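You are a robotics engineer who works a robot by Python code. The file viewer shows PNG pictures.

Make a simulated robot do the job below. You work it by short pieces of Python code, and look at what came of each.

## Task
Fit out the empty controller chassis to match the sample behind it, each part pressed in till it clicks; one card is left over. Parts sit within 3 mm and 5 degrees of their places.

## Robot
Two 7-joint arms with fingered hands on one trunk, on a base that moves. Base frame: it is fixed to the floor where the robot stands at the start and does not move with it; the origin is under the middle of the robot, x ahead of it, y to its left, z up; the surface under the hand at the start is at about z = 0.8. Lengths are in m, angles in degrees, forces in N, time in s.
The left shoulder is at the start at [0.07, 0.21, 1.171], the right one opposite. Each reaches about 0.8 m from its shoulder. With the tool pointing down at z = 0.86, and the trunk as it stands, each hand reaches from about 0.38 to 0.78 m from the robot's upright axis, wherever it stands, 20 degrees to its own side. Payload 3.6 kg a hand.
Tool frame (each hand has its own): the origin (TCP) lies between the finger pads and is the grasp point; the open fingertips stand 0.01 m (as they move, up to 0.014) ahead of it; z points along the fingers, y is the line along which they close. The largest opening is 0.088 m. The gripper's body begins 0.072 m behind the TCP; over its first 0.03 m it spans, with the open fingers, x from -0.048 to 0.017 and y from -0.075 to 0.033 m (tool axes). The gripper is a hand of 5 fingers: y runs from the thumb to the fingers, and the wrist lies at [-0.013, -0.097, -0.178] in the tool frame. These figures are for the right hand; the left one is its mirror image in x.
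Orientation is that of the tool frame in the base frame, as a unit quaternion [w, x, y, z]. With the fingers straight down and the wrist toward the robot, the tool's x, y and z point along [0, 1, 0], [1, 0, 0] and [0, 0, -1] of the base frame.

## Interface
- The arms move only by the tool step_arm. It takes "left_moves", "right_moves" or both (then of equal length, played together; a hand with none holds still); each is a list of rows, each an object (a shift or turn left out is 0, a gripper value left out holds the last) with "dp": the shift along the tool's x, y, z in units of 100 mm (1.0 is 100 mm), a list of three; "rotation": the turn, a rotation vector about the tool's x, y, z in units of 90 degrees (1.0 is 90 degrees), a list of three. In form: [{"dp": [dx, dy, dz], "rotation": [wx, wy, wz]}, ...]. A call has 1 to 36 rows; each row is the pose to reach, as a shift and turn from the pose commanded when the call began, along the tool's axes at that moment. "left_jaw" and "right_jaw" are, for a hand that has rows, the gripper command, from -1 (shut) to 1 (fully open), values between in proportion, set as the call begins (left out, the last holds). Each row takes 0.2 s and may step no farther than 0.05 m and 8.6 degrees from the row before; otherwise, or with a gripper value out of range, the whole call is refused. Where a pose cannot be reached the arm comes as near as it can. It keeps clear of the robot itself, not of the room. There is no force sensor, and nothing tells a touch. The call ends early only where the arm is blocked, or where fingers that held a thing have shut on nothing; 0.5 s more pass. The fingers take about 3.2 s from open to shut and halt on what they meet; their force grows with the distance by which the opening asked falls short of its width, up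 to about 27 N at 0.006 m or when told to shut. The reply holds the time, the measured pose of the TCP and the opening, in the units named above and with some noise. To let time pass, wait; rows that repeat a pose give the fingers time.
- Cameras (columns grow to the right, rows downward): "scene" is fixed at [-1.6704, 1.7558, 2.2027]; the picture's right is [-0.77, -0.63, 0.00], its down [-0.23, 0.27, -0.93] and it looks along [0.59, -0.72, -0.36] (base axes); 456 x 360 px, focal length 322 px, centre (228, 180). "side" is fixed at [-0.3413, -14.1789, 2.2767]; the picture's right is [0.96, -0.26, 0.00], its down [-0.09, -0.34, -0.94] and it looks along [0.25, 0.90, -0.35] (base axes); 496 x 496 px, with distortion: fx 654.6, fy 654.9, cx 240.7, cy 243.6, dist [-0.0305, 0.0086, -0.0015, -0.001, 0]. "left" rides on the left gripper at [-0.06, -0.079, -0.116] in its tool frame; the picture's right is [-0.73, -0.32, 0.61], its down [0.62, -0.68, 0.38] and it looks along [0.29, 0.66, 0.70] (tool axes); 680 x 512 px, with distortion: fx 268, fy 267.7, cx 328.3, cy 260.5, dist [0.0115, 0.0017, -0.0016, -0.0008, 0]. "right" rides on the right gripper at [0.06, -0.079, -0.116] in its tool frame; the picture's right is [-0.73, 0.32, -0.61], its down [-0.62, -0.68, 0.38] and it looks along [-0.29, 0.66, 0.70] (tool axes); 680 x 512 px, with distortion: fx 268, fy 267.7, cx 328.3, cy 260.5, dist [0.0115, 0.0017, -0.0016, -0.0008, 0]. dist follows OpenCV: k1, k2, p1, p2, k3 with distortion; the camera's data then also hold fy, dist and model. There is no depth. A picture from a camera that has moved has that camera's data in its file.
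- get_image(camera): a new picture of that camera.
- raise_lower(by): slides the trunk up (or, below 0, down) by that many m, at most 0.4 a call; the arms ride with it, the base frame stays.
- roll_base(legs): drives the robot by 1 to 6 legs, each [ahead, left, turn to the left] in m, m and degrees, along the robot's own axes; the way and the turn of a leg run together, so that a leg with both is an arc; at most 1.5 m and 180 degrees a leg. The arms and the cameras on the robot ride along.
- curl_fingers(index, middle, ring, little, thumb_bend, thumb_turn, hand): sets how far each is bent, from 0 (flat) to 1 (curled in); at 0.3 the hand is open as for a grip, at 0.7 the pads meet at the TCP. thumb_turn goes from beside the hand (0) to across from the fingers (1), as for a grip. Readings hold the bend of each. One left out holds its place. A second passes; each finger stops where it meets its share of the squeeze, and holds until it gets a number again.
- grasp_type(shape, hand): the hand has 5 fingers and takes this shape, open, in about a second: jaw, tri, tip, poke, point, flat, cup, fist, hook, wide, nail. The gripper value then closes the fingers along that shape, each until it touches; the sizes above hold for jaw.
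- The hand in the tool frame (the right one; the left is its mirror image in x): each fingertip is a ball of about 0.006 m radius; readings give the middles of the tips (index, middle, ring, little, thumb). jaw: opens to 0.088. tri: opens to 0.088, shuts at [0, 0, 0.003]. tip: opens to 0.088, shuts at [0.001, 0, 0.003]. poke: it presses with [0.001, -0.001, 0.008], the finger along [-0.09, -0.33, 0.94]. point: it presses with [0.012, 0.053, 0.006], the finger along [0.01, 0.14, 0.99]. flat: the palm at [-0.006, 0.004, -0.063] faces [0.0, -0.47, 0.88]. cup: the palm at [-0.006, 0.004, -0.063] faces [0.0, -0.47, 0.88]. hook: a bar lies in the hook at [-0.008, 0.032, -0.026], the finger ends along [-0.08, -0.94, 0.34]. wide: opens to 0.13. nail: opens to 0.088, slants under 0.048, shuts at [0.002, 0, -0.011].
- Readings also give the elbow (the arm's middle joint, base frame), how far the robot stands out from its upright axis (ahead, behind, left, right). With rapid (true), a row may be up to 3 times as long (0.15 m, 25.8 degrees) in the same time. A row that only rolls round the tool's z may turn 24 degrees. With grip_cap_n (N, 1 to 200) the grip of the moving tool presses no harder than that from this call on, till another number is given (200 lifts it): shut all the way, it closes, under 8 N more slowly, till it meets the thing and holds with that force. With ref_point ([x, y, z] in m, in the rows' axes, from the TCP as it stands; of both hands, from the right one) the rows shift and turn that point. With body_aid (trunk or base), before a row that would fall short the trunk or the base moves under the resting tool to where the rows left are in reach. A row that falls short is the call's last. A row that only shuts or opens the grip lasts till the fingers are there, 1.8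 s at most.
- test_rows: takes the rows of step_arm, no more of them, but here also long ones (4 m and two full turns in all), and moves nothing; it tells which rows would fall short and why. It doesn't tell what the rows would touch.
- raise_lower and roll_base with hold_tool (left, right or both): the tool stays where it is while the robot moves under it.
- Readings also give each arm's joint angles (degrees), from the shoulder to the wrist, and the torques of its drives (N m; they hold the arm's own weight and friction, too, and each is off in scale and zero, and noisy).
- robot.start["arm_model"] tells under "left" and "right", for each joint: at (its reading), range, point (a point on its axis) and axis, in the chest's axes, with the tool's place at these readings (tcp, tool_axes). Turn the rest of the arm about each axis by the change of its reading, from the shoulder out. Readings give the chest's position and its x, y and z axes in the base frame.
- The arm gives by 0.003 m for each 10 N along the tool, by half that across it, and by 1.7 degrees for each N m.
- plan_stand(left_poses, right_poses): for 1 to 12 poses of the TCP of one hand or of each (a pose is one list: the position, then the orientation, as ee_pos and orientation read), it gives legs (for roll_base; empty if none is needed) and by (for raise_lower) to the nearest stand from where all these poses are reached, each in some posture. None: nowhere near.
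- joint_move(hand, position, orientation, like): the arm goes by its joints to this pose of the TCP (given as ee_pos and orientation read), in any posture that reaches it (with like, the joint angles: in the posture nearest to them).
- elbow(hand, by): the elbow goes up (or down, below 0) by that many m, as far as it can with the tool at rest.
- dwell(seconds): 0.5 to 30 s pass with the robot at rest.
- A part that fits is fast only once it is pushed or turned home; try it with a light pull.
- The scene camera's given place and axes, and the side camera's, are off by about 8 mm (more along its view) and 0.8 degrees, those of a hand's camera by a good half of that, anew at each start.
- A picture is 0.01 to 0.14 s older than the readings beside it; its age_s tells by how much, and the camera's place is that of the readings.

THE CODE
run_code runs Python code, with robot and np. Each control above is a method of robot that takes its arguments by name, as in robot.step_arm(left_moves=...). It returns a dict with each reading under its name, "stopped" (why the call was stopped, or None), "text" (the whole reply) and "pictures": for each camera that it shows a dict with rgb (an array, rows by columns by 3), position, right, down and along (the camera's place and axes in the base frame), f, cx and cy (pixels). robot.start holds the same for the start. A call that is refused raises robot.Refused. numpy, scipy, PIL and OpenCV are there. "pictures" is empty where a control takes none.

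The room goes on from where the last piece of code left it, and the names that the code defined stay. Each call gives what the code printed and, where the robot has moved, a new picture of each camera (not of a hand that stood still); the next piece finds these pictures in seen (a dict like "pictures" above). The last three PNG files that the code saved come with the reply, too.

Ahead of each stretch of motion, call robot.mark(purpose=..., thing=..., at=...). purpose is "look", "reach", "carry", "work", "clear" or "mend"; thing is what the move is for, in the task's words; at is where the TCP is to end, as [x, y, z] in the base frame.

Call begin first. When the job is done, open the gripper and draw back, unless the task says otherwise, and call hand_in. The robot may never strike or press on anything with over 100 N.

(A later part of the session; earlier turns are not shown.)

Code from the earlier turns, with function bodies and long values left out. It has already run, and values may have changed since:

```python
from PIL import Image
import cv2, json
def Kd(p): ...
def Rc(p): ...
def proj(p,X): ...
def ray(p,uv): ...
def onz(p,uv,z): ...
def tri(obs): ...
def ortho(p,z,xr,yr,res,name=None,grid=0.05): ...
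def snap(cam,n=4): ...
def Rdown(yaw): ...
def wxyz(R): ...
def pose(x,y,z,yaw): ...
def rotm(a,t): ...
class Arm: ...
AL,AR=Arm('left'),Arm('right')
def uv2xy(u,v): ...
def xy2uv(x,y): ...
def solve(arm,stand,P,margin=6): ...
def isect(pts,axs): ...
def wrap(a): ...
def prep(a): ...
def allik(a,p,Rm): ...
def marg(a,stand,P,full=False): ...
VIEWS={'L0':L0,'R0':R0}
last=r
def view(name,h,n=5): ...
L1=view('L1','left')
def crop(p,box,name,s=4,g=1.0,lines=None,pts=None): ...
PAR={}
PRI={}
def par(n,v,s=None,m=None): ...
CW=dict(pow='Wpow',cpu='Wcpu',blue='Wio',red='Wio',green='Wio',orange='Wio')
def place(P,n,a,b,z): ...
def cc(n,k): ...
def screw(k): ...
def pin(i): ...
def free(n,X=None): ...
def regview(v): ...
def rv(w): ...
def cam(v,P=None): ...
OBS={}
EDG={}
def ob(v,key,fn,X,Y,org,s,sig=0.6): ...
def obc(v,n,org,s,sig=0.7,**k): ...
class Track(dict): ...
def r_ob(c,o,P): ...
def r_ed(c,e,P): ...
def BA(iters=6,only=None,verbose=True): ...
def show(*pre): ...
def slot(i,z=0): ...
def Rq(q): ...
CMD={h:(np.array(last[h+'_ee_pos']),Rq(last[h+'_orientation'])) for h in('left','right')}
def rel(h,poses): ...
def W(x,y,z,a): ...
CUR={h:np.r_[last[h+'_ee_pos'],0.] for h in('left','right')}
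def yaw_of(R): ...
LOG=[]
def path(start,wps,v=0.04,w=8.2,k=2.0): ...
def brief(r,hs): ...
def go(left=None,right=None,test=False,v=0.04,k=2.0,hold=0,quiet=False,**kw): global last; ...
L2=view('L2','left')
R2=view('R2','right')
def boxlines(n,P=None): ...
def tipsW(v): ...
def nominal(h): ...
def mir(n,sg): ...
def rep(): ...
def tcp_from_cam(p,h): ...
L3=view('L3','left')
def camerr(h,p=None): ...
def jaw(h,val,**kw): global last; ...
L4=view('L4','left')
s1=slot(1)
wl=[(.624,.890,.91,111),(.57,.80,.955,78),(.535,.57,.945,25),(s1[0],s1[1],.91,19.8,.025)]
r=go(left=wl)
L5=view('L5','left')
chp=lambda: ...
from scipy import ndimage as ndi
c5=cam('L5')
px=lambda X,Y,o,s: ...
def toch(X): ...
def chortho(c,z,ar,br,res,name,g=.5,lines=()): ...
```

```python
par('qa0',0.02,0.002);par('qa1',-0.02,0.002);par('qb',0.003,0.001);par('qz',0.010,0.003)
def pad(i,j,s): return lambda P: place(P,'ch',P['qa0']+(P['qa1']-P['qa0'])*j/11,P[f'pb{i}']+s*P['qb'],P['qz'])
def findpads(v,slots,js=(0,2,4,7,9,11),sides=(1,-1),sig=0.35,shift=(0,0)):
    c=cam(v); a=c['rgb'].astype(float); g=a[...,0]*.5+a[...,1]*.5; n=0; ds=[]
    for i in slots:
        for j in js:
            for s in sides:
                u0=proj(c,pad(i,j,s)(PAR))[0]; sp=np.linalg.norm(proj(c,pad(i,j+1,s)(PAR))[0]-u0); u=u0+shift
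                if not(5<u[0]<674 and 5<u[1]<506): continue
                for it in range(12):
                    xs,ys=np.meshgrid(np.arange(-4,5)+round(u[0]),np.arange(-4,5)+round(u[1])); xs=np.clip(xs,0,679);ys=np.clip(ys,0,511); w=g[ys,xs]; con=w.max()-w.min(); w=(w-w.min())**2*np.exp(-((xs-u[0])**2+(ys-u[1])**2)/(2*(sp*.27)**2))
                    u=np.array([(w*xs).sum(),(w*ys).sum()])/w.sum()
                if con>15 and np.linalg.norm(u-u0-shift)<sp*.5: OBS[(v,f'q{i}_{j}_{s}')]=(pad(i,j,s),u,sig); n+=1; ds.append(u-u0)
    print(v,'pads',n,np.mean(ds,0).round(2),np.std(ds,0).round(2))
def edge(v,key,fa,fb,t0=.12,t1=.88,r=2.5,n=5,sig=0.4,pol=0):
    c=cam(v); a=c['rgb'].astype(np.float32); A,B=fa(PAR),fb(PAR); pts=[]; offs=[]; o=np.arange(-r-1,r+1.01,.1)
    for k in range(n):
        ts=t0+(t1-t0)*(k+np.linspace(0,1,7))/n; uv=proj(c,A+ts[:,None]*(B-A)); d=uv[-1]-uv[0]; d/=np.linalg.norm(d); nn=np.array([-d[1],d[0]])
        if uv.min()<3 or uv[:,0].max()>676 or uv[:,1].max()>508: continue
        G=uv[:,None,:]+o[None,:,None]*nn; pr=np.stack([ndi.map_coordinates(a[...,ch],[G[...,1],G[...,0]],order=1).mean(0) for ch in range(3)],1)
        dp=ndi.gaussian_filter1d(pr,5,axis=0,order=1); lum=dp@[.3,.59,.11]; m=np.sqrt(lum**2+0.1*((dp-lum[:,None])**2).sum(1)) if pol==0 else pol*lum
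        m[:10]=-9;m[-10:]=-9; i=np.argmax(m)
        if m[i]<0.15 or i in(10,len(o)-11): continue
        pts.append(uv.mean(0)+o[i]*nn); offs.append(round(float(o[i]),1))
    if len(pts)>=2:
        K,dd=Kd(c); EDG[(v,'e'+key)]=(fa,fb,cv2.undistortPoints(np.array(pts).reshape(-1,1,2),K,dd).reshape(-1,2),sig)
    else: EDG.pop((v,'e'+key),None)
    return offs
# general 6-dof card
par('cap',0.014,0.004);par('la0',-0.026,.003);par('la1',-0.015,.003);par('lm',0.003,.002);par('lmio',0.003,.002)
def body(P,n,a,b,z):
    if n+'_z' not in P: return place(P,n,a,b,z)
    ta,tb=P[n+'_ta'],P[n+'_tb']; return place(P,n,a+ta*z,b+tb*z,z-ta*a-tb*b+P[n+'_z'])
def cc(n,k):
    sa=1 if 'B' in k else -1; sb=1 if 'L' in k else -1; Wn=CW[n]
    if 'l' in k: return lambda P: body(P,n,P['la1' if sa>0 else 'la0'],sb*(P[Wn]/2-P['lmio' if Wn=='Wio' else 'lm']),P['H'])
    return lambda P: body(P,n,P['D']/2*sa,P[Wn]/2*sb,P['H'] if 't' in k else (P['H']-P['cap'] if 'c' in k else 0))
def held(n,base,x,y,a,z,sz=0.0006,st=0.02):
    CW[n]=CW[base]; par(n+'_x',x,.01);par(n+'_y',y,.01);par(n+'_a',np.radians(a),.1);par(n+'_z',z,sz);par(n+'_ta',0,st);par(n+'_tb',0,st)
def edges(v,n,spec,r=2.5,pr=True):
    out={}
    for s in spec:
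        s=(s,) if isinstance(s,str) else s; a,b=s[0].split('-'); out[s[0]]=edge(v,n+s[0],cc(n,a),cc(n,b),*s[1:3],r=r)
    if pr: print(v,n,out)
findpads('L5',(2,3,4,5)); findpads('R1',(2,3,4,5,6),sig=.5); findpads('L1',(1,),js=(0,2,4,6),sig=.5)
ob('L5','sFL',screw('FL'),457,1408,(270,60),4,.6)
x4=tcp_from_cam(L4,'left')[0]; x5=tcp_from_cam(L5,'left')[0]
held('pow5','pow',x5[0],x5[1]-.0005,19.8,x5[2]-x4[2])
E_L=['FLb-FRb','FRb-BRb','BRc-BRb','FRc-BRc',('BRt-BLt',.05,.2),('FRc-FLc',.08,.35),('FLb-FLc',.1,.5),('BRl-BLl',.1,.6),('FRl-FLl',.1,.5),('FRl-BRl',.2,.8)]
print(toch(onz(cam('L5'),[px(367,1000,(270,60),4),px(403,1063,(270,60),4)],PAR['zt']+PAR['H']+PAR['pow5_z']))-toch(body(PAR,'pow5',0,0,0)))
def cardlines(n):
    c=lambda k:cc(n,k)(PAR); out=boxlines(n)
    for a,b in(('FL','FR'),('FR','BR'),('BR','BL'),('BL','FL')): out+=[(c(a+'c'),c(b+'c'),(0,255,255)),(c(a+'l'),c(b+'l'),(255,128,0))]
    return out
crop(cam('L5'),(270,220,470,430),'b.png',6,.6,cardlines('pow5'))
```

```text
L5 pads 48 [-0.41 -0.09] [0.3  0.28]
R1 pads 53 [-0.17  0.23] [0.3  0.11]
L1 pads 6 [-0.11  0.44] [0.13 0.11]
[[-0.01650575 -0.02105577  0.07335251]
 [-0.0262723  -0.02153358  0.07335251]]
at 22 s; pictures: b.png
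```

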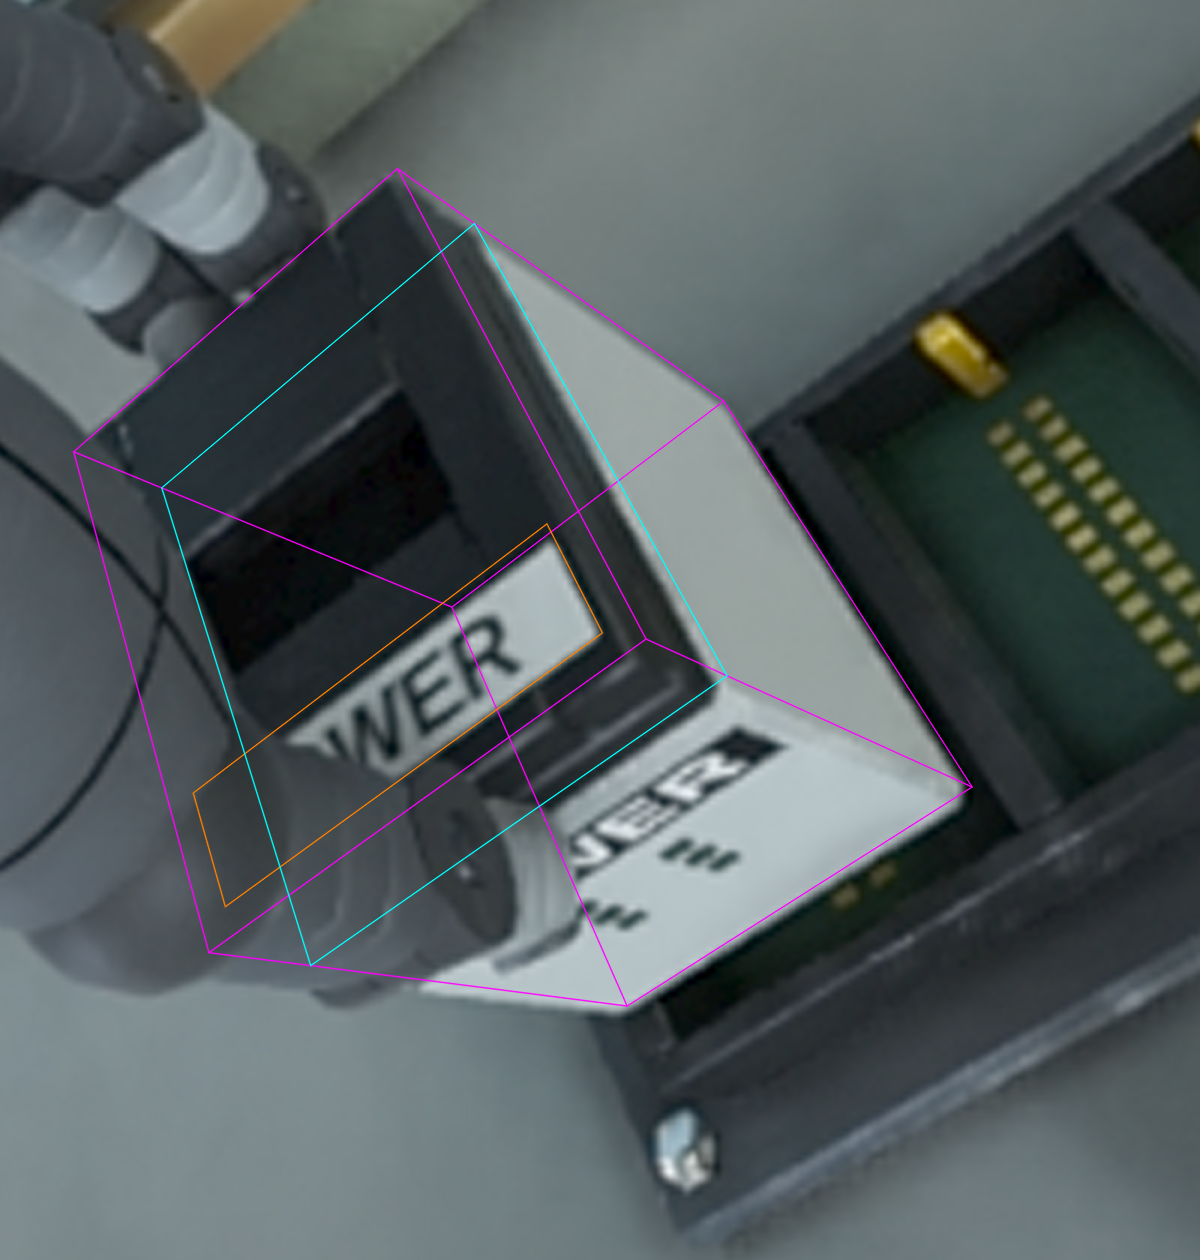

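```python
PAR['la1']=-0.016; PAR['pow5_x']-=0.0006
for it in range(2):
    edges('L5','pow5',E_L,pr=it)
    edges('L3','pow',['FLb-FRb','FRb-BRb','FRc-BRc',('BRt-BLt',.05,.8),('FRc-FLc',.08,.5),('BRl-BLl',.1,.6),('FRl-FLl',.1,.55),('FRl-BRl',.2,.8)],r=2,pr=it)
    edges('L2','pow',['FLb-FRb','FRb-BRb','FRc-BRc','BRt-BLt',('BLt-FLt',.05,.55),('FRc-FLc',.08,.8),('FLb-FLc',.1,.55),('BRl-BLl',.1,.8),('FRl-FLl',.1,.8),('FRl-BRl',.2,.8)],r=1.5,pr=it)
    edges('R2','red',['FLb-FRb','FLb-BLb','FLc-BLc','BRt-FRt','BLc-BLb','FRc-FRb','BRl-BLl','FRl-FLl',('FLl-BLl',.2,.8)],r=2,pr=it)
    for k in list(OBS):
        if k[0] in('L2','R2') and k[1].startswith(('pow','red')): del OBS[k]
    BA(4)
rep(); show('q','cap','l')
def offs(n,i):
    o=toch(body(PAR,n,0,0,0))[0]-[0,PAR[f'pb{i}'],0]; da=np.degrees(wrap(PAR[n+'_a']-PAR['ch_a']))
    print(n,'bottom offset from slot (a,b,z) mm',(o*1000).round(2),'yaw',round(da,2),'tilt a,b',np.degrees([PAR[n+'_ta'],PAR[n+'_tb']]).round(2)); return o,da
offs('pow5',1)
crop(cam('L5'),(270,220,470,430),'b.png',6,.6,cardlines('pow5'))
```

```text
rms px 0.29 bad: [(('L0', 'orangeFRt'), [-0.9, 1.6]), (('R2', 'eredFLl-BLl'), [-2.7, 0.3, 0.4, 0.3])]
L5 pow5 {'FLb-FRb': [0.0, 0.0, 0.1, 0.0, 0.1], 'FRb-BRb': [0.0, 0.0, -0.1, -0.1, 0.0], 'BRc-BRb': [0.1, 0.0, 0.1, 0.1, 0.0], 'FRc-BRc': [-0.2, -0.2, -0.2, -0.1, 0.1], 'BRt-BLt': [0.1, 0.2, 0.1, -0.2, -0.6], 'FRc-FLc': [0.0, 0.0, 0.0, 0.0, 0.0], 'FLb-FLc': [0.1, 0.1, 0.1, 0.0, -0.1], 'BRl-BLl': [0.0, 0.0, 0.0, 0.0, 0.0], 'FRl-FLl': [0.0, 0.0, 0.0, 0.1, 0.3], 'FRl-BRl': [0.2, 0.1, 0.0, 0.0, 0.0]}
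L3 pow {'FLb-FRb': [0.0, 0.1, 0.0, 0.1, 0.0], 'FRb-BRb': [0.0, 0.0, 0.0, 0.0, 0.0], 'FRc-BRc': [0.3, -0.1, 0.0, 0.0, 0.0], 'BRt-BLt': [0.0, 0.0, -0.2, 0.0, 0.1], 'FRc-FLc': [0.1, 0.1, -0.1, -0.2, 0.1], 'BRl-BLl': [0.0, 0.0, 0.0, 0.0, -0.1], 'FRl-FLl': [0.1, 0.1, 0.1, 0.1, 0.1], 'FRl-BRl': [0.0, 0.0, 0.0, -0.1, -0.1]}
L2 pow {'FLb-FRb': [0.0, 0.1, 0.0, 0.0, 0.0], 'FRb-BRb': [-0.1, 0.0, 0.0, -0.1, 0.0], 'FRc-BRc': [0.1, 0.0, 0.1, 0.1, 0.1], 'BRt-BLt': [0.0, 0.0, 0.0, -0.1, 0.0], 'BLt-FLt': [0.1, 0.2, 0.2, 0.2, 0.1], 'FRc-FLc': [0.0, -0.1, 0.0, 0.0, 0.0], 'FLb-FLc': [0.4, 0.2, 0.1, 0.1, 0.1], 'BRl-BLl': [0.0, -0.1, -0.1, 0.0, 0.0], 'FRl-FLl': [0.0, 0.0, 0.0, 0.0, 0.0], 'FRl-BRl': [0.2, 0.2, 0.2, 0.3, 0.1]}
R2 red {'FLb-FRb': [0.1, 0.1, 0.0, 0.1, 0.1], 'FLb-BLb': [-0.1, -0.1, -0.1, -0.1, 0.0], 'FLc-BLc': [0.0, 0.1, 0.0, 0.1, 0.0], 'BRt-FRt': [0.2, -0.2, -0.4, -0.5, 1.1], 'BLc-BLb': [0.1, 0.2, 0.1, 0.1, 0.0], 'FRc-FRb': [0.9, -0.7, -0.2, 0.0, -0.2], 'BRl-BLl': [0.1, 0.1, 0.0, 0.1, 0.1], 'FRl-FLl': [-0.1, -0.1, -0.1, -0.1, -0.1], 'FLl-BLl': [0.3, 0.4, 0.3, 0.3]}
rms px 0.27 bad: [(('L0', 'orangeFRt'), [-0.9, 1.5])]
left_t0=0.1±0.7  left_r0=-0.45±0.10°  left_t1=-1.4±0.6  left_r1=-0.04±0.11°  left_t2=-8.2±0.9  left_r2=-0.11±0.07°  right_t0=4.9±0.7  right_r0=0.39±0.10°  right_t1=0.4±0.6  right_r1=-0.31±0.12°  right_t2=0.9±1.0  right_r2=-0.68±0.09°  b0_0=-1.2±1.0  b0_1=-0.1±1.3  b0_2=-0.02±0.10°
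zt=802.7±1.1  D=56.9±0.3  H=74.1±0.4  Wio=28.8±0.2  Wcpu=40.4±0.8  Wpow=49.0±0.2  sa=35.9±0.2  sb=137.8±0.3  sz=10.2±0.9  pa=27.5±0.3  pz=29.4±1.0  pb1=98.9±0.6  pb2=45.0±0.3  pb3=2.2±0.3  pb4=-34.5±0.3  pb5=-71.3±0.3  pb6=-108.2±0.4  fi_0=7.8±0.5  fi_1=49.1±0.7  fi_2=2.4±0.7  fm_0=-6.8±0.5  fm_1=49.5±0.7  fm_2=2.7±0.7  ft_0=-1.8±1.4  ft_1=-56.3±0.8  ft_2=3.5±2.6
pow_x=626.2±0.5  pow_y=892.5±0.5  pow_a=112.10±0.20°  cpu_x=624.5±0.7  cpu_y=767.4±0.7  cpu_a=223.69±0.68°  blue_x=355.8±0.8  blue_y=663.1±1.0  blue_a=21.26±0.76°  red_x=676.3±0.8  red_y=190.7±0.6  red_a=17.36±0.29°  green_x=427.7±0.9  green_y=456.5±0.8  green_a=40.92±0.95°  orange_x=400.0±1.1  orange_y=914.6±1.7  orange_a=11.90±1.09°  ch_x=563.4±0.7  ch_y=442.9±0.5  ch_a=19.76±0.09°  pow5_x=531.1±0.6  pow5_y=533.5±0.5  pow5_a=18.98±0.22°  pow5_z=46.1±0.4  pow5_ta=-2.8±2.4  pow5_tb=5.7±2.8
left_t0=0.1±0.7  left_r0=-0.45±0.10°  left_t1=-1.4±0.6  left_r1=-0.04±0.11°  left_t2=-8.2±0.9  left_r2=-0.11±0.07°  qa0=20.0±0.3  qa1=-20.0±0.2  qb=2.9±0.0  qz=10.4±1.0  cap=15.4±0.3  la0=-25.2±0.1  la1=-16.0±0.1  lm=1.8±0.1  lmio=3.9±0.2
pow5 bottom offset from slot (a,b,z) mm [ 0.29 -2.7  46.07] yaw -0.78 tilt a,b [-0.16  0.33]
at 22 s; pictures: b.png
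```

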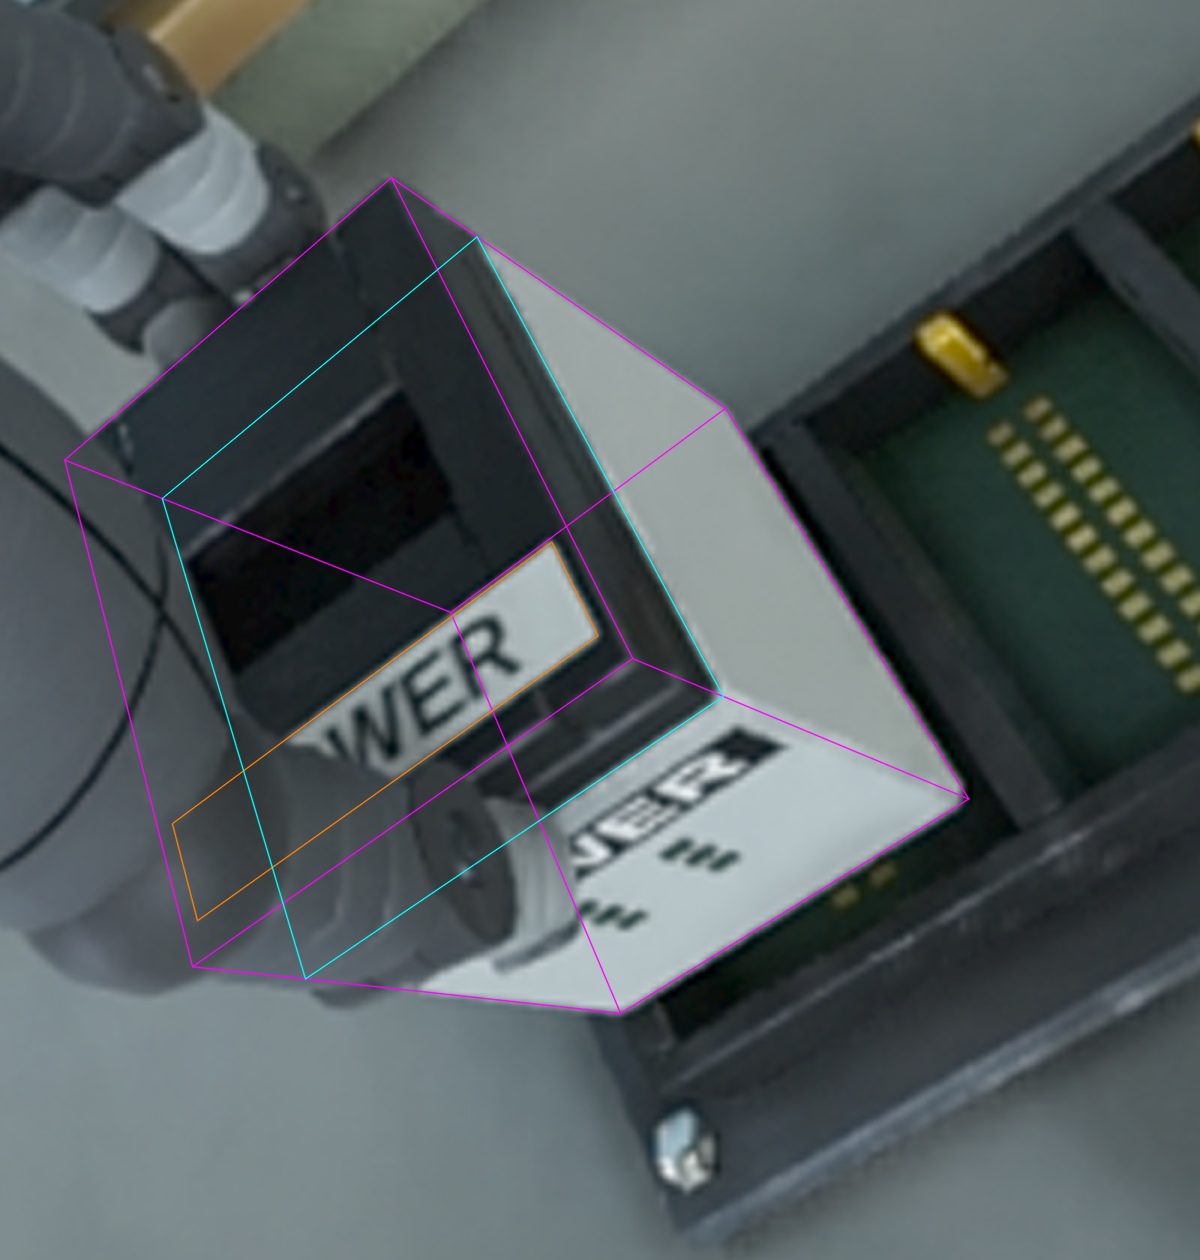

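```python
PRI['pb1']=(0.098,0.0002); PRI['Wcpu']=(0.0408,0.0003); BA(2)
def shiftto(h,o,da,dz):
    c,s=np.cos(PAR['ch_a']),np.sin(PAR['ch_a']); q=CUR[h].copy(); q[0]-=o[0]*c-o[1]*s; q[1]-=o[0]*s+o[1]*c; q[2]+=dz; q[3]-=da; return q
def carry_est(n_old,v_old,n_new,v_new,h,sz=0.0005):
    xa,Ra=tcp_from_cam(VIEWS[v_old],h); xb,Rb=tcp_from_cam(VIEWS[v_new],h); T=lambda X:(Rb*Ra.inv()).apply(X-xa)+xb
    O=T(body(PAR,n_old,0,0,0)); A=T(body(PAR,n_old,1,0,0))-O; Z=T(body(PAR,n_old,0,0,1))-O; a=np.arctan2(A[1],A[0])
    held(n_new,n_old,O[0],O[1],np.degrees(a),O[2]-PAR['zt'],sz)
    PAR[n_new+'_ta']=Z[0]*np.cos(a)+Z[1]*np.sin(a); PAR[n_new+'_tb']=-Z[0]*np.sin(a)+Z[1]*np.cos(a)
def BAl(*pre,it=4):
    global OBS,EDG
    O,E=OBS,EDG; vs=[p for p in pre if p in VIEWS]
    OBS={k:o for k,o in O.items() if k[0] in vs}; EDG={k:o for k,o in E.items() if k[0] in vs}
    try: BA(it,only=lambda n:n.rsplit('_',1)[0] in pre)
    finally: OBS,EDG=O,E
o,da=offs('pow5',1)
r=go(left=[shiftto('left',o,da,-0.013)],v=0.012,k=1.5)
L6=view('L6','left');regview('L6');camerr('left',L6)
carry_est('pow5','L5','pow6','L6','left'); offs('pow6',1)
findpads('L6',(2,3,4)); edges('L6','pow6',E_L); BAl('L6','pow6'); offs('pow6',1); show('L6')
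crop(cam('L6'),(270,220,500,450),'b.png',5,.6,cardlines('pow6'))
```

```text
rms px 0.27 bad: [(('L0', 'orangeFRt'), [-0.8, 1.4])]
pow5 bottom offset from slot (a,b,z) mm [ 0.25 -1.91 46.  ] yaw -0.78 tilt a,b [-0.16  0.32]
t 22.6 stopped None chest [0.1451, 0.4154, 1.3916]
left pos [0.5293, 0.5363, 0.8983] err mm [-0.2 -0.8  1.3] rot err [ 0.12 -0.22 -0.22] w 0.0441 
  q [70.8, 22.4, -135.8, 108.1, 19.0, -78.5, 142.8] tau [10.86, -0.21, 3.51, 1.62, -0.48, -0.46, 0.06] elbow [0.4821, 0.7215, 1.2767]
["left joints allow a turn about the tool's z of: [360.0, -40.0]"]
left cam tcp [0.5304 0.5365 0.8988] err mm [ 0.9 -0.6  1.8] [ 0.15 -0.08 -0.33]
pow6 bottom offset from slot (a,b,z) mm [-0.48  1.28 32.21] yaw -0.38 tilt a,b [-0.01  0.3 ]
L6 pads 36 [-0.36 -0.41] [0.2  0.11]
L6 pow6 {'FLb-FRb': [-0.1, -0.1, 0.0, -0.1, -0.1], 'FRb-BRb': [0.1, 0.1, 0.0, 0.0, 0.1], 'BRc-BRb': [0.0, -0.1, 0.0, 0.0, 0.0], 'FRc-BRc': [-0.1, -0.1, -0.1, 0.0, 0.2], 'BRt-BLt': [0.2, 0.2, 0.2, -0.1, -0.3], 'FRc-FLc': [0.1, 0.1, 0.0, 0.1, 0.1], 'FLb-FLc': [0.2, 0.2, 0.2, 0.2, 0.0], 'BRl-BLl': [0.0, 0.1, 0.0, 0.1, 0.0], 'FRl-FLl': [0.1, 0.0, 0.1, 0.2, 0.3], 'FRl-BRl': [0.3, 0.2, 0.1, 0.1, 0.1]}
rms px 0.14 bad: []
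pow6 bottom offset from slot (a,b,z) mm [-0.69  1.24 31.86] yaw -0.33 tilt a,b [-0.01  0.28]
L6_t0=-0.1±0.2  L6_r0=0.03±0.06°  L6_t1=-0.1±0.2  L6_r1=0.01±0.06°  L6_t2=-0.3±0.2  L6_r2=0.02±0.05°
at 23 s; pictures: scene, left, side, b.png
```

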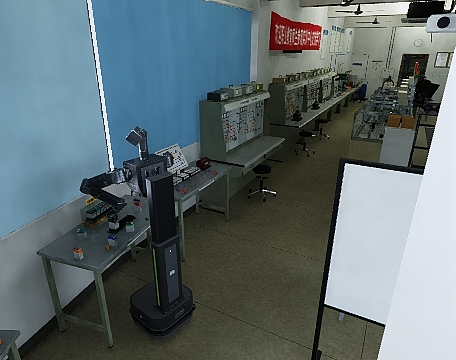

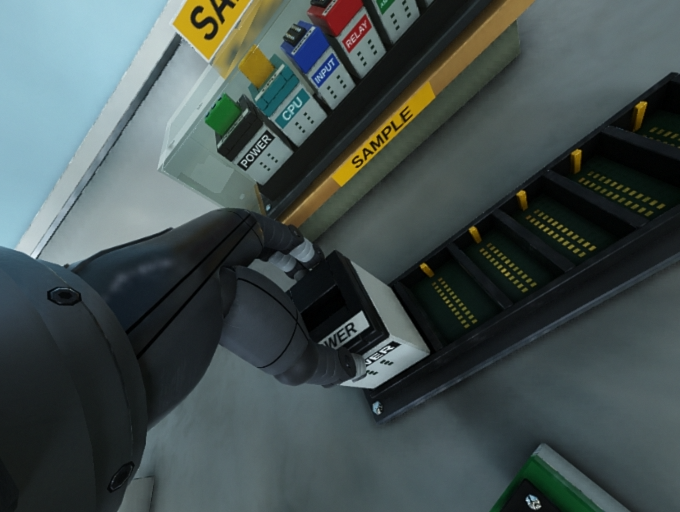

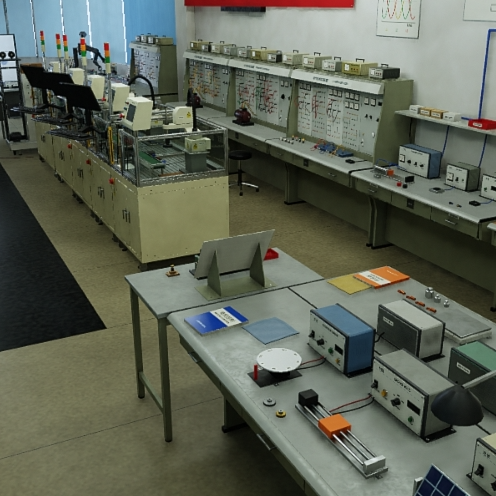

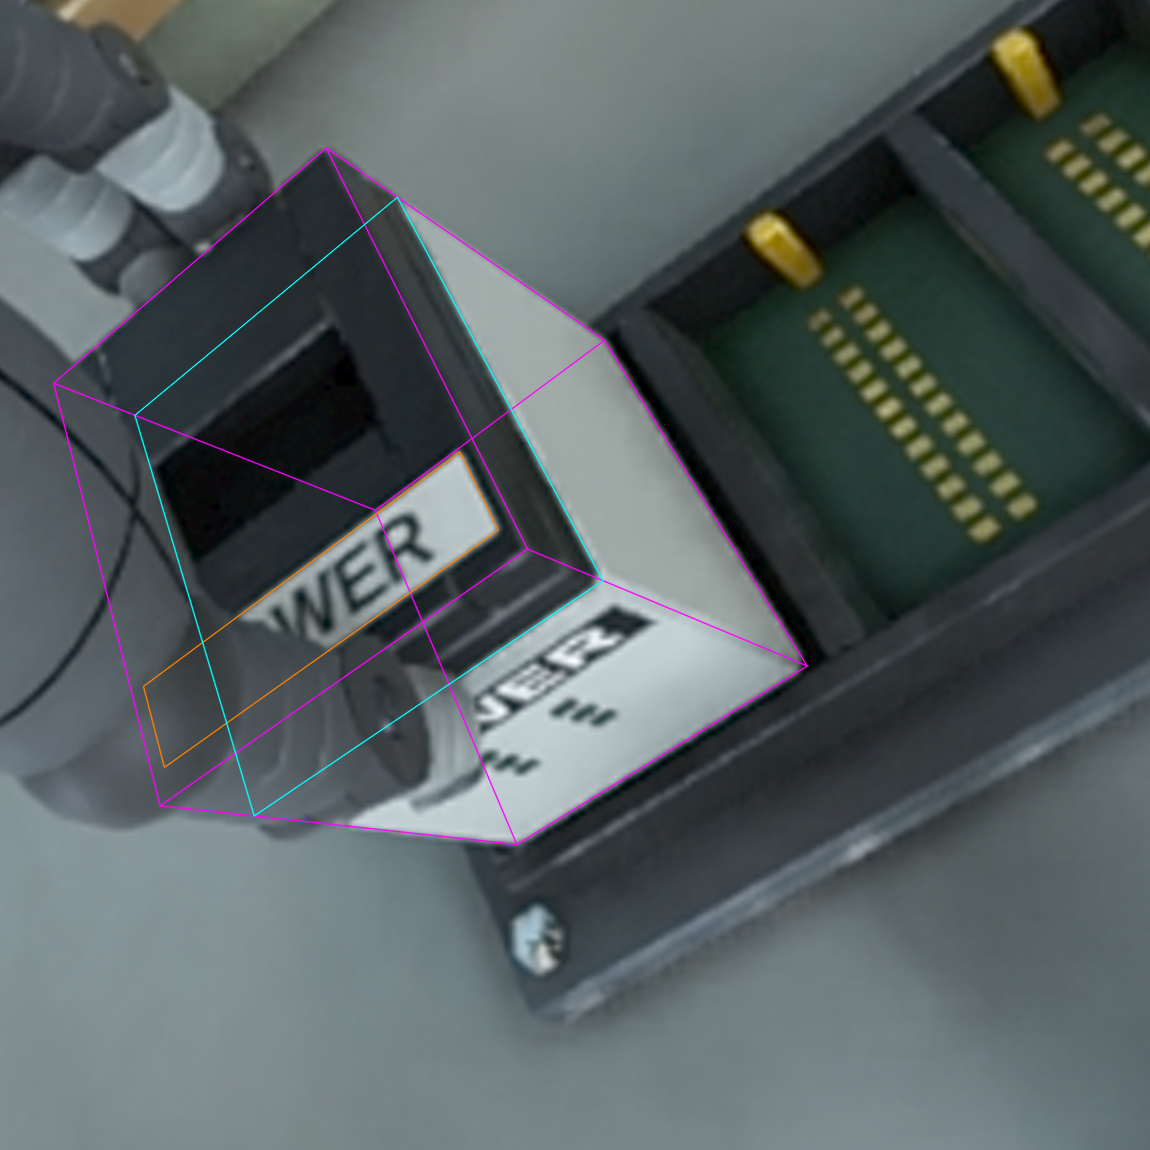

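```python
NV={'left':6,'right':2}
HELD={'left':('pow6','L6')}
def newview(h,n=4):
    NV[h]+=1; v=h[0].upper()+str(NV[h]); view(v,h,n); regview(v); camerr(h,VIEWS[v]); return v
def measure(h,i,spec,slots,box=None,extra=None,sz=0.0005,js=(0,2,4,7,9,11)):
    n0,v0=HELD[h]; v=newview(h); n=n0.rstrip('0123456789')+str(NV[h]); carry_est(n0,v0,n,v,h,sz); HELD[h]=(n,v)
    print('predicted:',end=' '); offs(n,i)
    for it in range(2):
        if slots: findpads(v,slots,js=js)
        if extra: extra(v)
        edges(v,n,spec,r=3.5 if it==0 else 1.5,pr=False); BAl(v,n)
    box=box or ((270,220,500,450) if h=='left' else (150,220,380,450))
    crop(cam(v),box,'b.png',5,.6,cardlines(n)); return offs(n,i)
o,da=offs('pow6',1)
q=shiftto('left',o*0.85,da,-0.0005); q2=q.copy(); q2[2]-=0.0065
r=go(left=[(*q,0.001),(*q2,0.004)],k=1.0)
o,da=measure('left',1,E_L[2:],(2,3,4))
```

```text
pow6 bottom offset from slot (a,b,z) mm [-0.69  1.24 31.86] yaw -0.33 tilt a,b [-0.01  0.28]
t 23.8 stopped None chest [0.1465, 0.4162, 1.3919]
left pos [0.5297, 0.5344, 0.8903] err mm [-0.7 -1.9  0.3] rot err [ 0.25 -0.04 -0.13] w 0.0442 
  q [69.6, 21.8, -135.4, 106.3, 19.0, -78.1, 142.9] tau [10.86, -0.2, 3.51, 1.95, -0.47, -0.59, 0.09] elbow [0.4824, 0.7174, 1.2675]
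["left joints allow a turn about the tool's z of: [360.0, -40.0]"]
left cam tcp [0.5316 0.5351 0.8903] err mm [ 1.2 -1.2  0.3] [ 0.09 -0.07 -0.11]
predicted: pow7 bottom offset from slot (a,b,z) mm [-0.11 -0.53 23.37] yaw 0.22 tilt a,b [0.02 0.32]
L7 pads 36 [-0.65 -1.  ] [0.26 0.19]
rms px 0.17 bad: []
L7 pads 36 [ 0. -0.] [0.22 0.15]
rms px 0.17 bad: []
pow7 bottom offset from slot (a,b,z) mm [-0.6  -0.92 23.52] yaw 0.78 tilt a,b [-0.04  0.39]
at 24 s; pictures: scene, left, side, b.png
```

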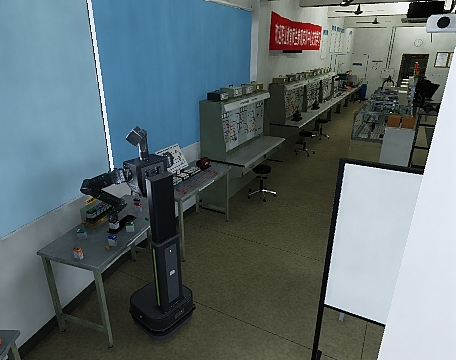

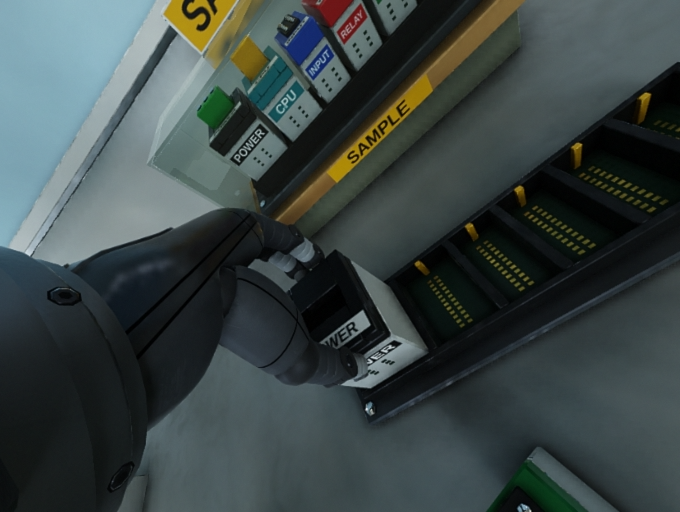

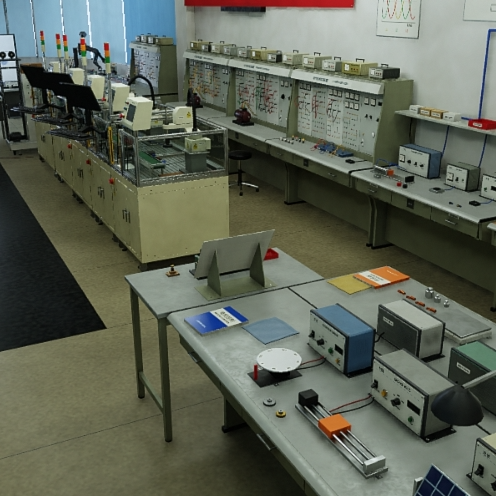

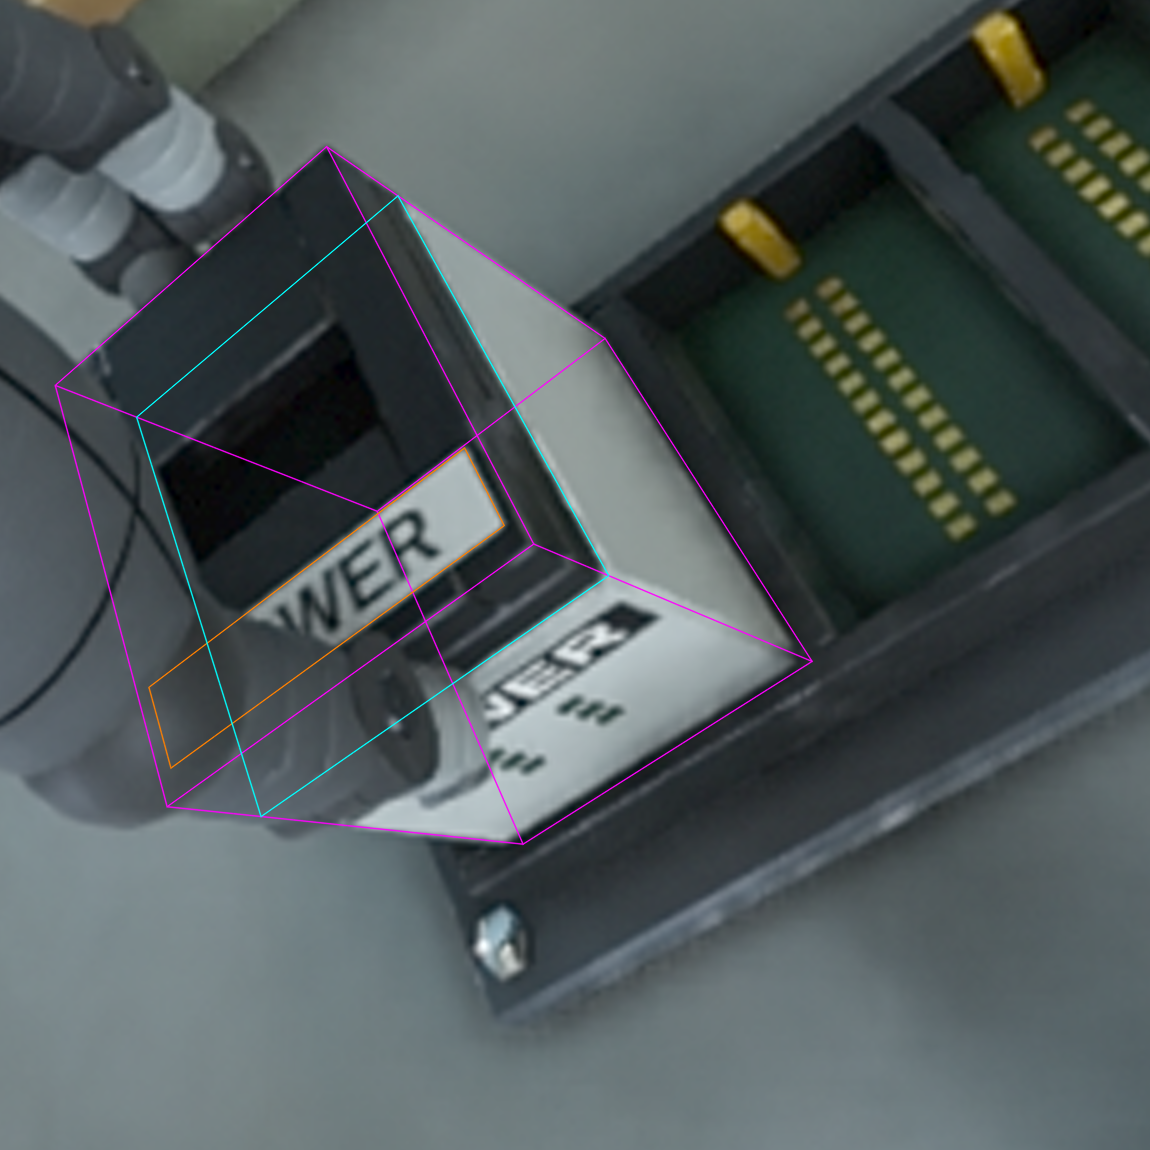

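```python
mFL,mFR=free('mFL')(PAR),free('mFR')(PAR); d=mFL-mFR; sa_=np.arctan2(d[1],d[0])-np.pi/2; A_=np.array([np.cos(sa_),np.sin(sa_),0]);B_=np.array([-A_[1],A_[0],0]); sc=(mFL+mFR)/2+A_*PAR['sa']; zs=sc[2]-PAR['sz']-PAR['zt']
print(np.degrees(sa_),zs)
X=sc+B_*PAR['pb1']; held('smp','pow',X[0],X[1],np.degrees(sa_),zs+.010,sz=.005,st=.001)
for it in range(2):
    edges('L1','smp',['FLc-BLc','FLc-FRc','BRl-BLl','FRl-FLl'],r=1.5,pr=it); edges('R1','smp',['FLc-FRc','BRl-BLl','FRl-FLl','FRl-BRl','FLl-BLl'],r=1.5,pr=it); edges('L5','smp',['FLc-FRc'],r=1.5,pr=it); BAl('smp','L1','R1','L5')
print('seated bottom z',(PAR['smp_z']-zs)*1000)
robot.mark(purpose='work',thing='POWER card',at=[0.530,0.535,0.876])
q=shiftto('left',np.array([-.0003,-.0006]),0.4,-0.018)
r=go(left=[q],v=0.005,k=1.0); print(r['left_fingertips'])
E_Lin=[('BRc-BRb',.1,.5),'FRc-BRc',('BRt-BLt',.05,.2),('FRc-FLc',.08,.35),('BRl-BLl',.1,.6),('FRl-FLl',.1,.5),('FRl-BRl',.2,.8),('FLc-FLb',.45,.6)]
o,da=measure('left',1,E_Lin,(2,3,4),sz=.003)
```

```text
19.728485296867564 0.059990442100204766
rms px 0.23 bad: []
L1 smp {'FLc-BLc': [0.0, -0.1, -0.1, 0.1, -0.2], 'FLc-FRc': [0.0, -0.1, -0.1, -0.1, 0.1], 'BRl-BLl': [0.3, 0.3, 0.3, 0.3, 0.3], 'FRl-FLl': [-0.3, -0.4, -0.4, -0.4, -0.2]}
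R1 smp {'FLc-FRc': [-0.1, -0.1, -0.1, -0.1, -0.1], 'BRl-BLl': [0.2, 0.2, 0.1, 0.2, 0.2], 'FRl-FLl': [-0.3, -0.3, -0.2, -0.3, -0.1], 'FRl-BRl': [0.5, 0.5, 0.5, 0.6, 0.6], 'FLl-BLl': [-0.4, -0.4, -0.4, -0.4, -0.4]}
L5 smp {'FLc-FRc': [0.1, -0.1, -0.1, 0.1, 0.1]}
rms px 0.23 bad: []
seated bottom z 11.139422562921512
t 25.1 stopped None chest [0.1435, 0.4154, 1.3911]
left pos [0.5308, 0.5343, 0.8774] err mm [ 0.3 -2.7  5.4] rot err [ 0.22 -0.29  0.11] w 0.0442 
  q [66.1, 22.7, -133.2, 103.5, 16.6, -77.5, 140.9] tau [6.63, 1.33, 1.22, 1.64, 0.46, 0.3, -0.09] elbow [0.4704, 0.7209, 1.2549]
["left joints allow a turn about the tool's z of: [360.0, -40.0]"]
[[-0.0068, 0.0313, 0.0034], [0.0068, 0.0315, 0.0031], [0.0213, -0.0039, -0.0552], [0.0313, -0.005, -0.0595], [0.0001, -0.0332, 0.0024]]
left cam tcp [0.5306 0.534  0.8773] err mm [ 0.2 -3.   5.3] [ 0.29 -0.27  0.13]
predicted: pow8 bottom offset from slot (a,b,z) mm [-1.59 -1.55 10.49] yaw 0.62 tilt a,b [-0.3   0.28]
L8 pads 36 [ 1.31 -0.09] [0.3  0.11]
rms px 0.46 bad: [(('L8', 'epow8BRc-BRb'), [4.1, -0.2, -0.2, -0.2, -0.1]), (('L8', 'epow8BRt-BLt'), [0.2, 0.2, 0.3, 0.1, -2.1])]
L8 pads 36 [ 0.01 -0.01] [0.19 0.11]
rms px 0.14 bad: []
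pow8 bottom offset from slot (a,b,z) mm [-0.76 -0.88 11.92] yaw 0.55 tilt a,b [-0.07 -0.14]
at 25 s; pictures: scene, left, side, b.png
```

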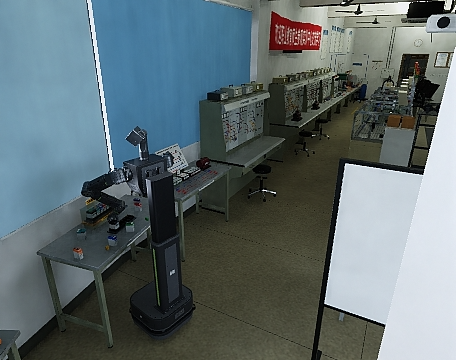

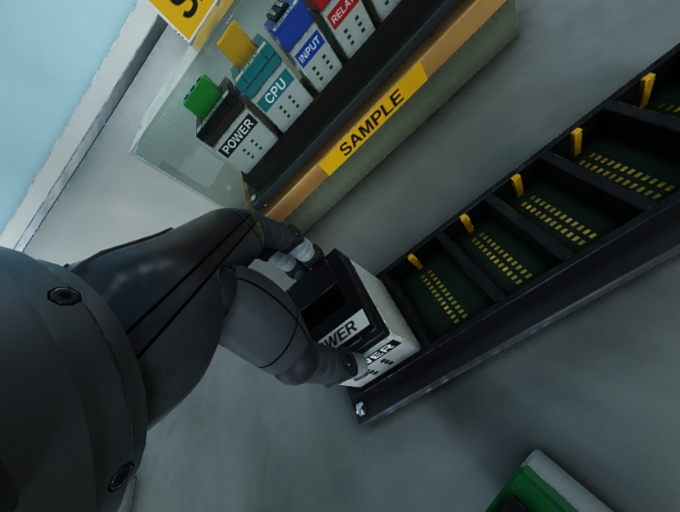

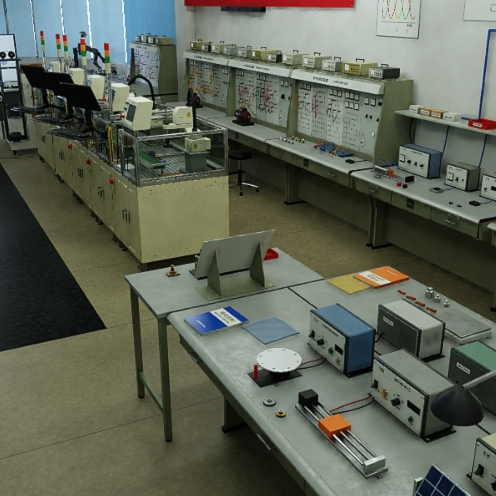

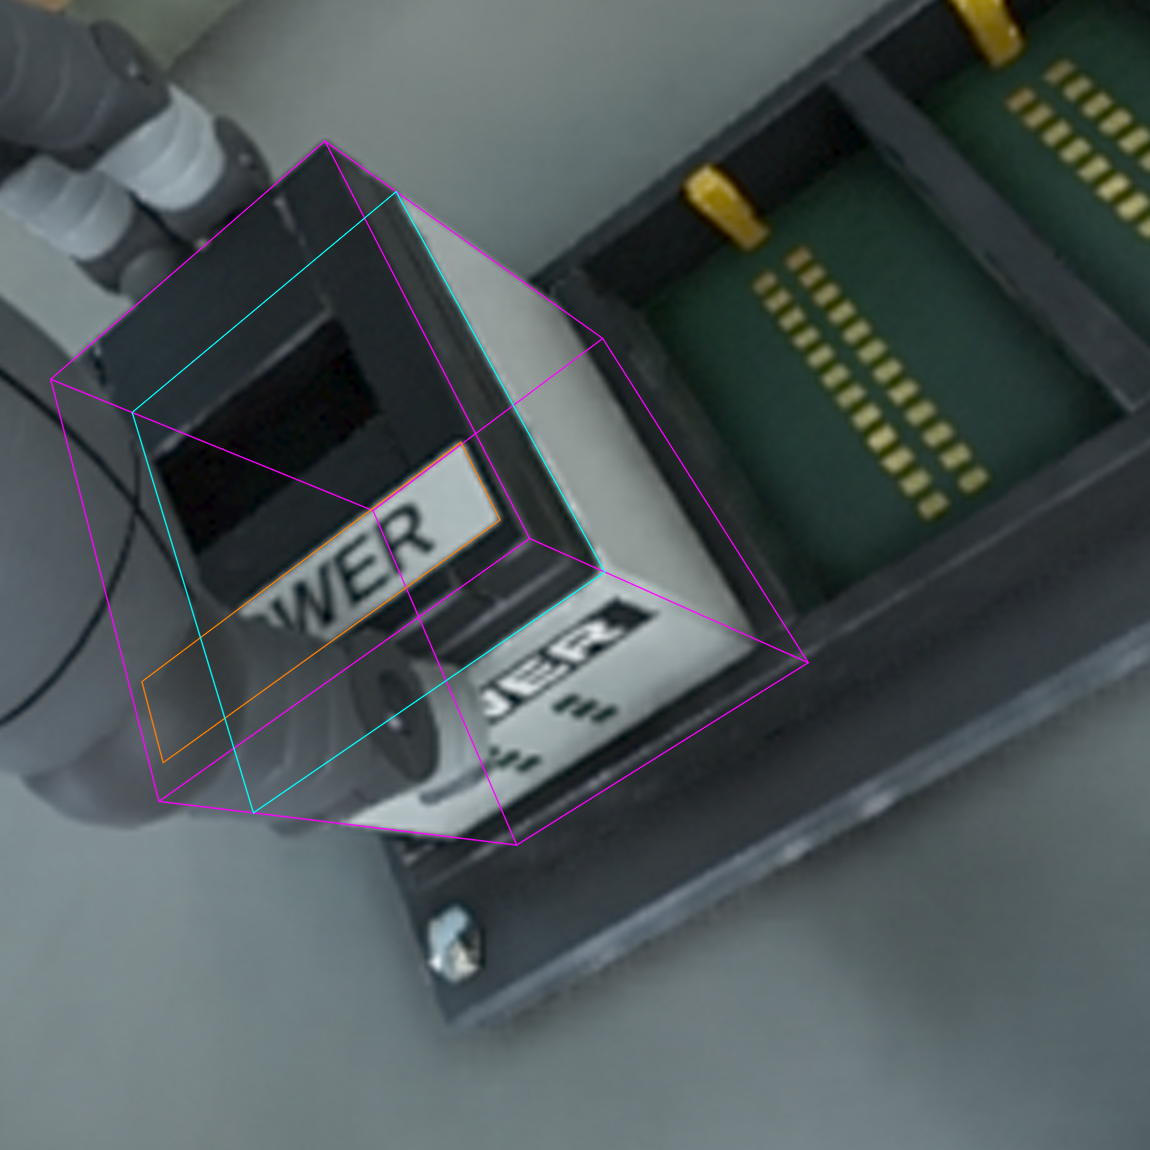

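```python
def force(h,r,r0):
    a=AL if h=='left' else AR; x,R,pts,axs=a.fk(np.radians(r[h+'_joint angles'])); J=np.cross(axs,x-pts)
    dt=np.array(r[h+'_joint torques'])-r0[h+'_joint torques']; w=1/np.array([.5,.5,.25,.25,.1,.1,.1])
    F=-np.linalg.lstsq(J*w[:,None],dt*w,rcond=None)[0]; print('force on hand N',F.round(1)); return F
FREE={'left':LOG[-2][0]}
force('left',last,FREE['left'])
def dz(h,d,v=0.004,**kw):
    q=CUR[h].copy(); q[2]+=d; r=go(**{h:[q]},v=v,k=1.0,**kw); print('  tips',np.array(r[h+'_fingertips'])[[0,1,4]].tolist()); force(h,r,FREE[h]); return r
r=dz('left',-0.004,v=0.002)
o,da=measure('left',1,E_Lin,(2,3,4),sz=.003)
```

```text
force on hand N [ 1.2 -0.3 11.1]
t 26.0 stopped None chest [0.1432, 0.4154, 1.3912]
left pos [0.5303, 0.5344, 0.8759] err mm [-0.2 -2.6  7.9] rot err [ 0.06 -0.32  0.27] w 0.0439 
  q [65.9, 22.6, -133.0, 103.1, 16.6, -77.4, 140.8] tau [3.98, -0.01, 0.04, 1.19, 0.92, 1.17, -0.13] elbow [0.4709, 0.7228, 1.2534]
["left joints allow a turn about the tool's z of: [360.0, -40.0]"]
  tips [[-0.0068, 0.0313, 0.0034], [0.0068, 0.0315, 0.0031], [0.0001, -0.0332, 0.0024]]
force on hand N [ 0.7  1.4 20.4]
left cam tcp [0.5314 0.5344 0.8759] err mm [ 1.  -2.6  7.9] [ 0.13 -0.42  0.25]
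predicted: pow9 bottom offset from slot (a,b,z) mm [ 0.22 -1.02 10.51] yaw 0.67 tilt a,b [-0.15  0.07]
L9 pads 36 [ 0.06 -0.85] [0.25 0.16]
rms px 0.14 bad: []
L9 pads 36 [ 0. -0.] [0.2  0.13]
rms px 0.14 bad: []
pow9 bottom offset from slot (a,b,z) mm [-0.69 -0.88 11.52] yaw 0.61 tilt a,b [-0.04 -0.03]
at 26 s; pictures: scene, side, b.png
```

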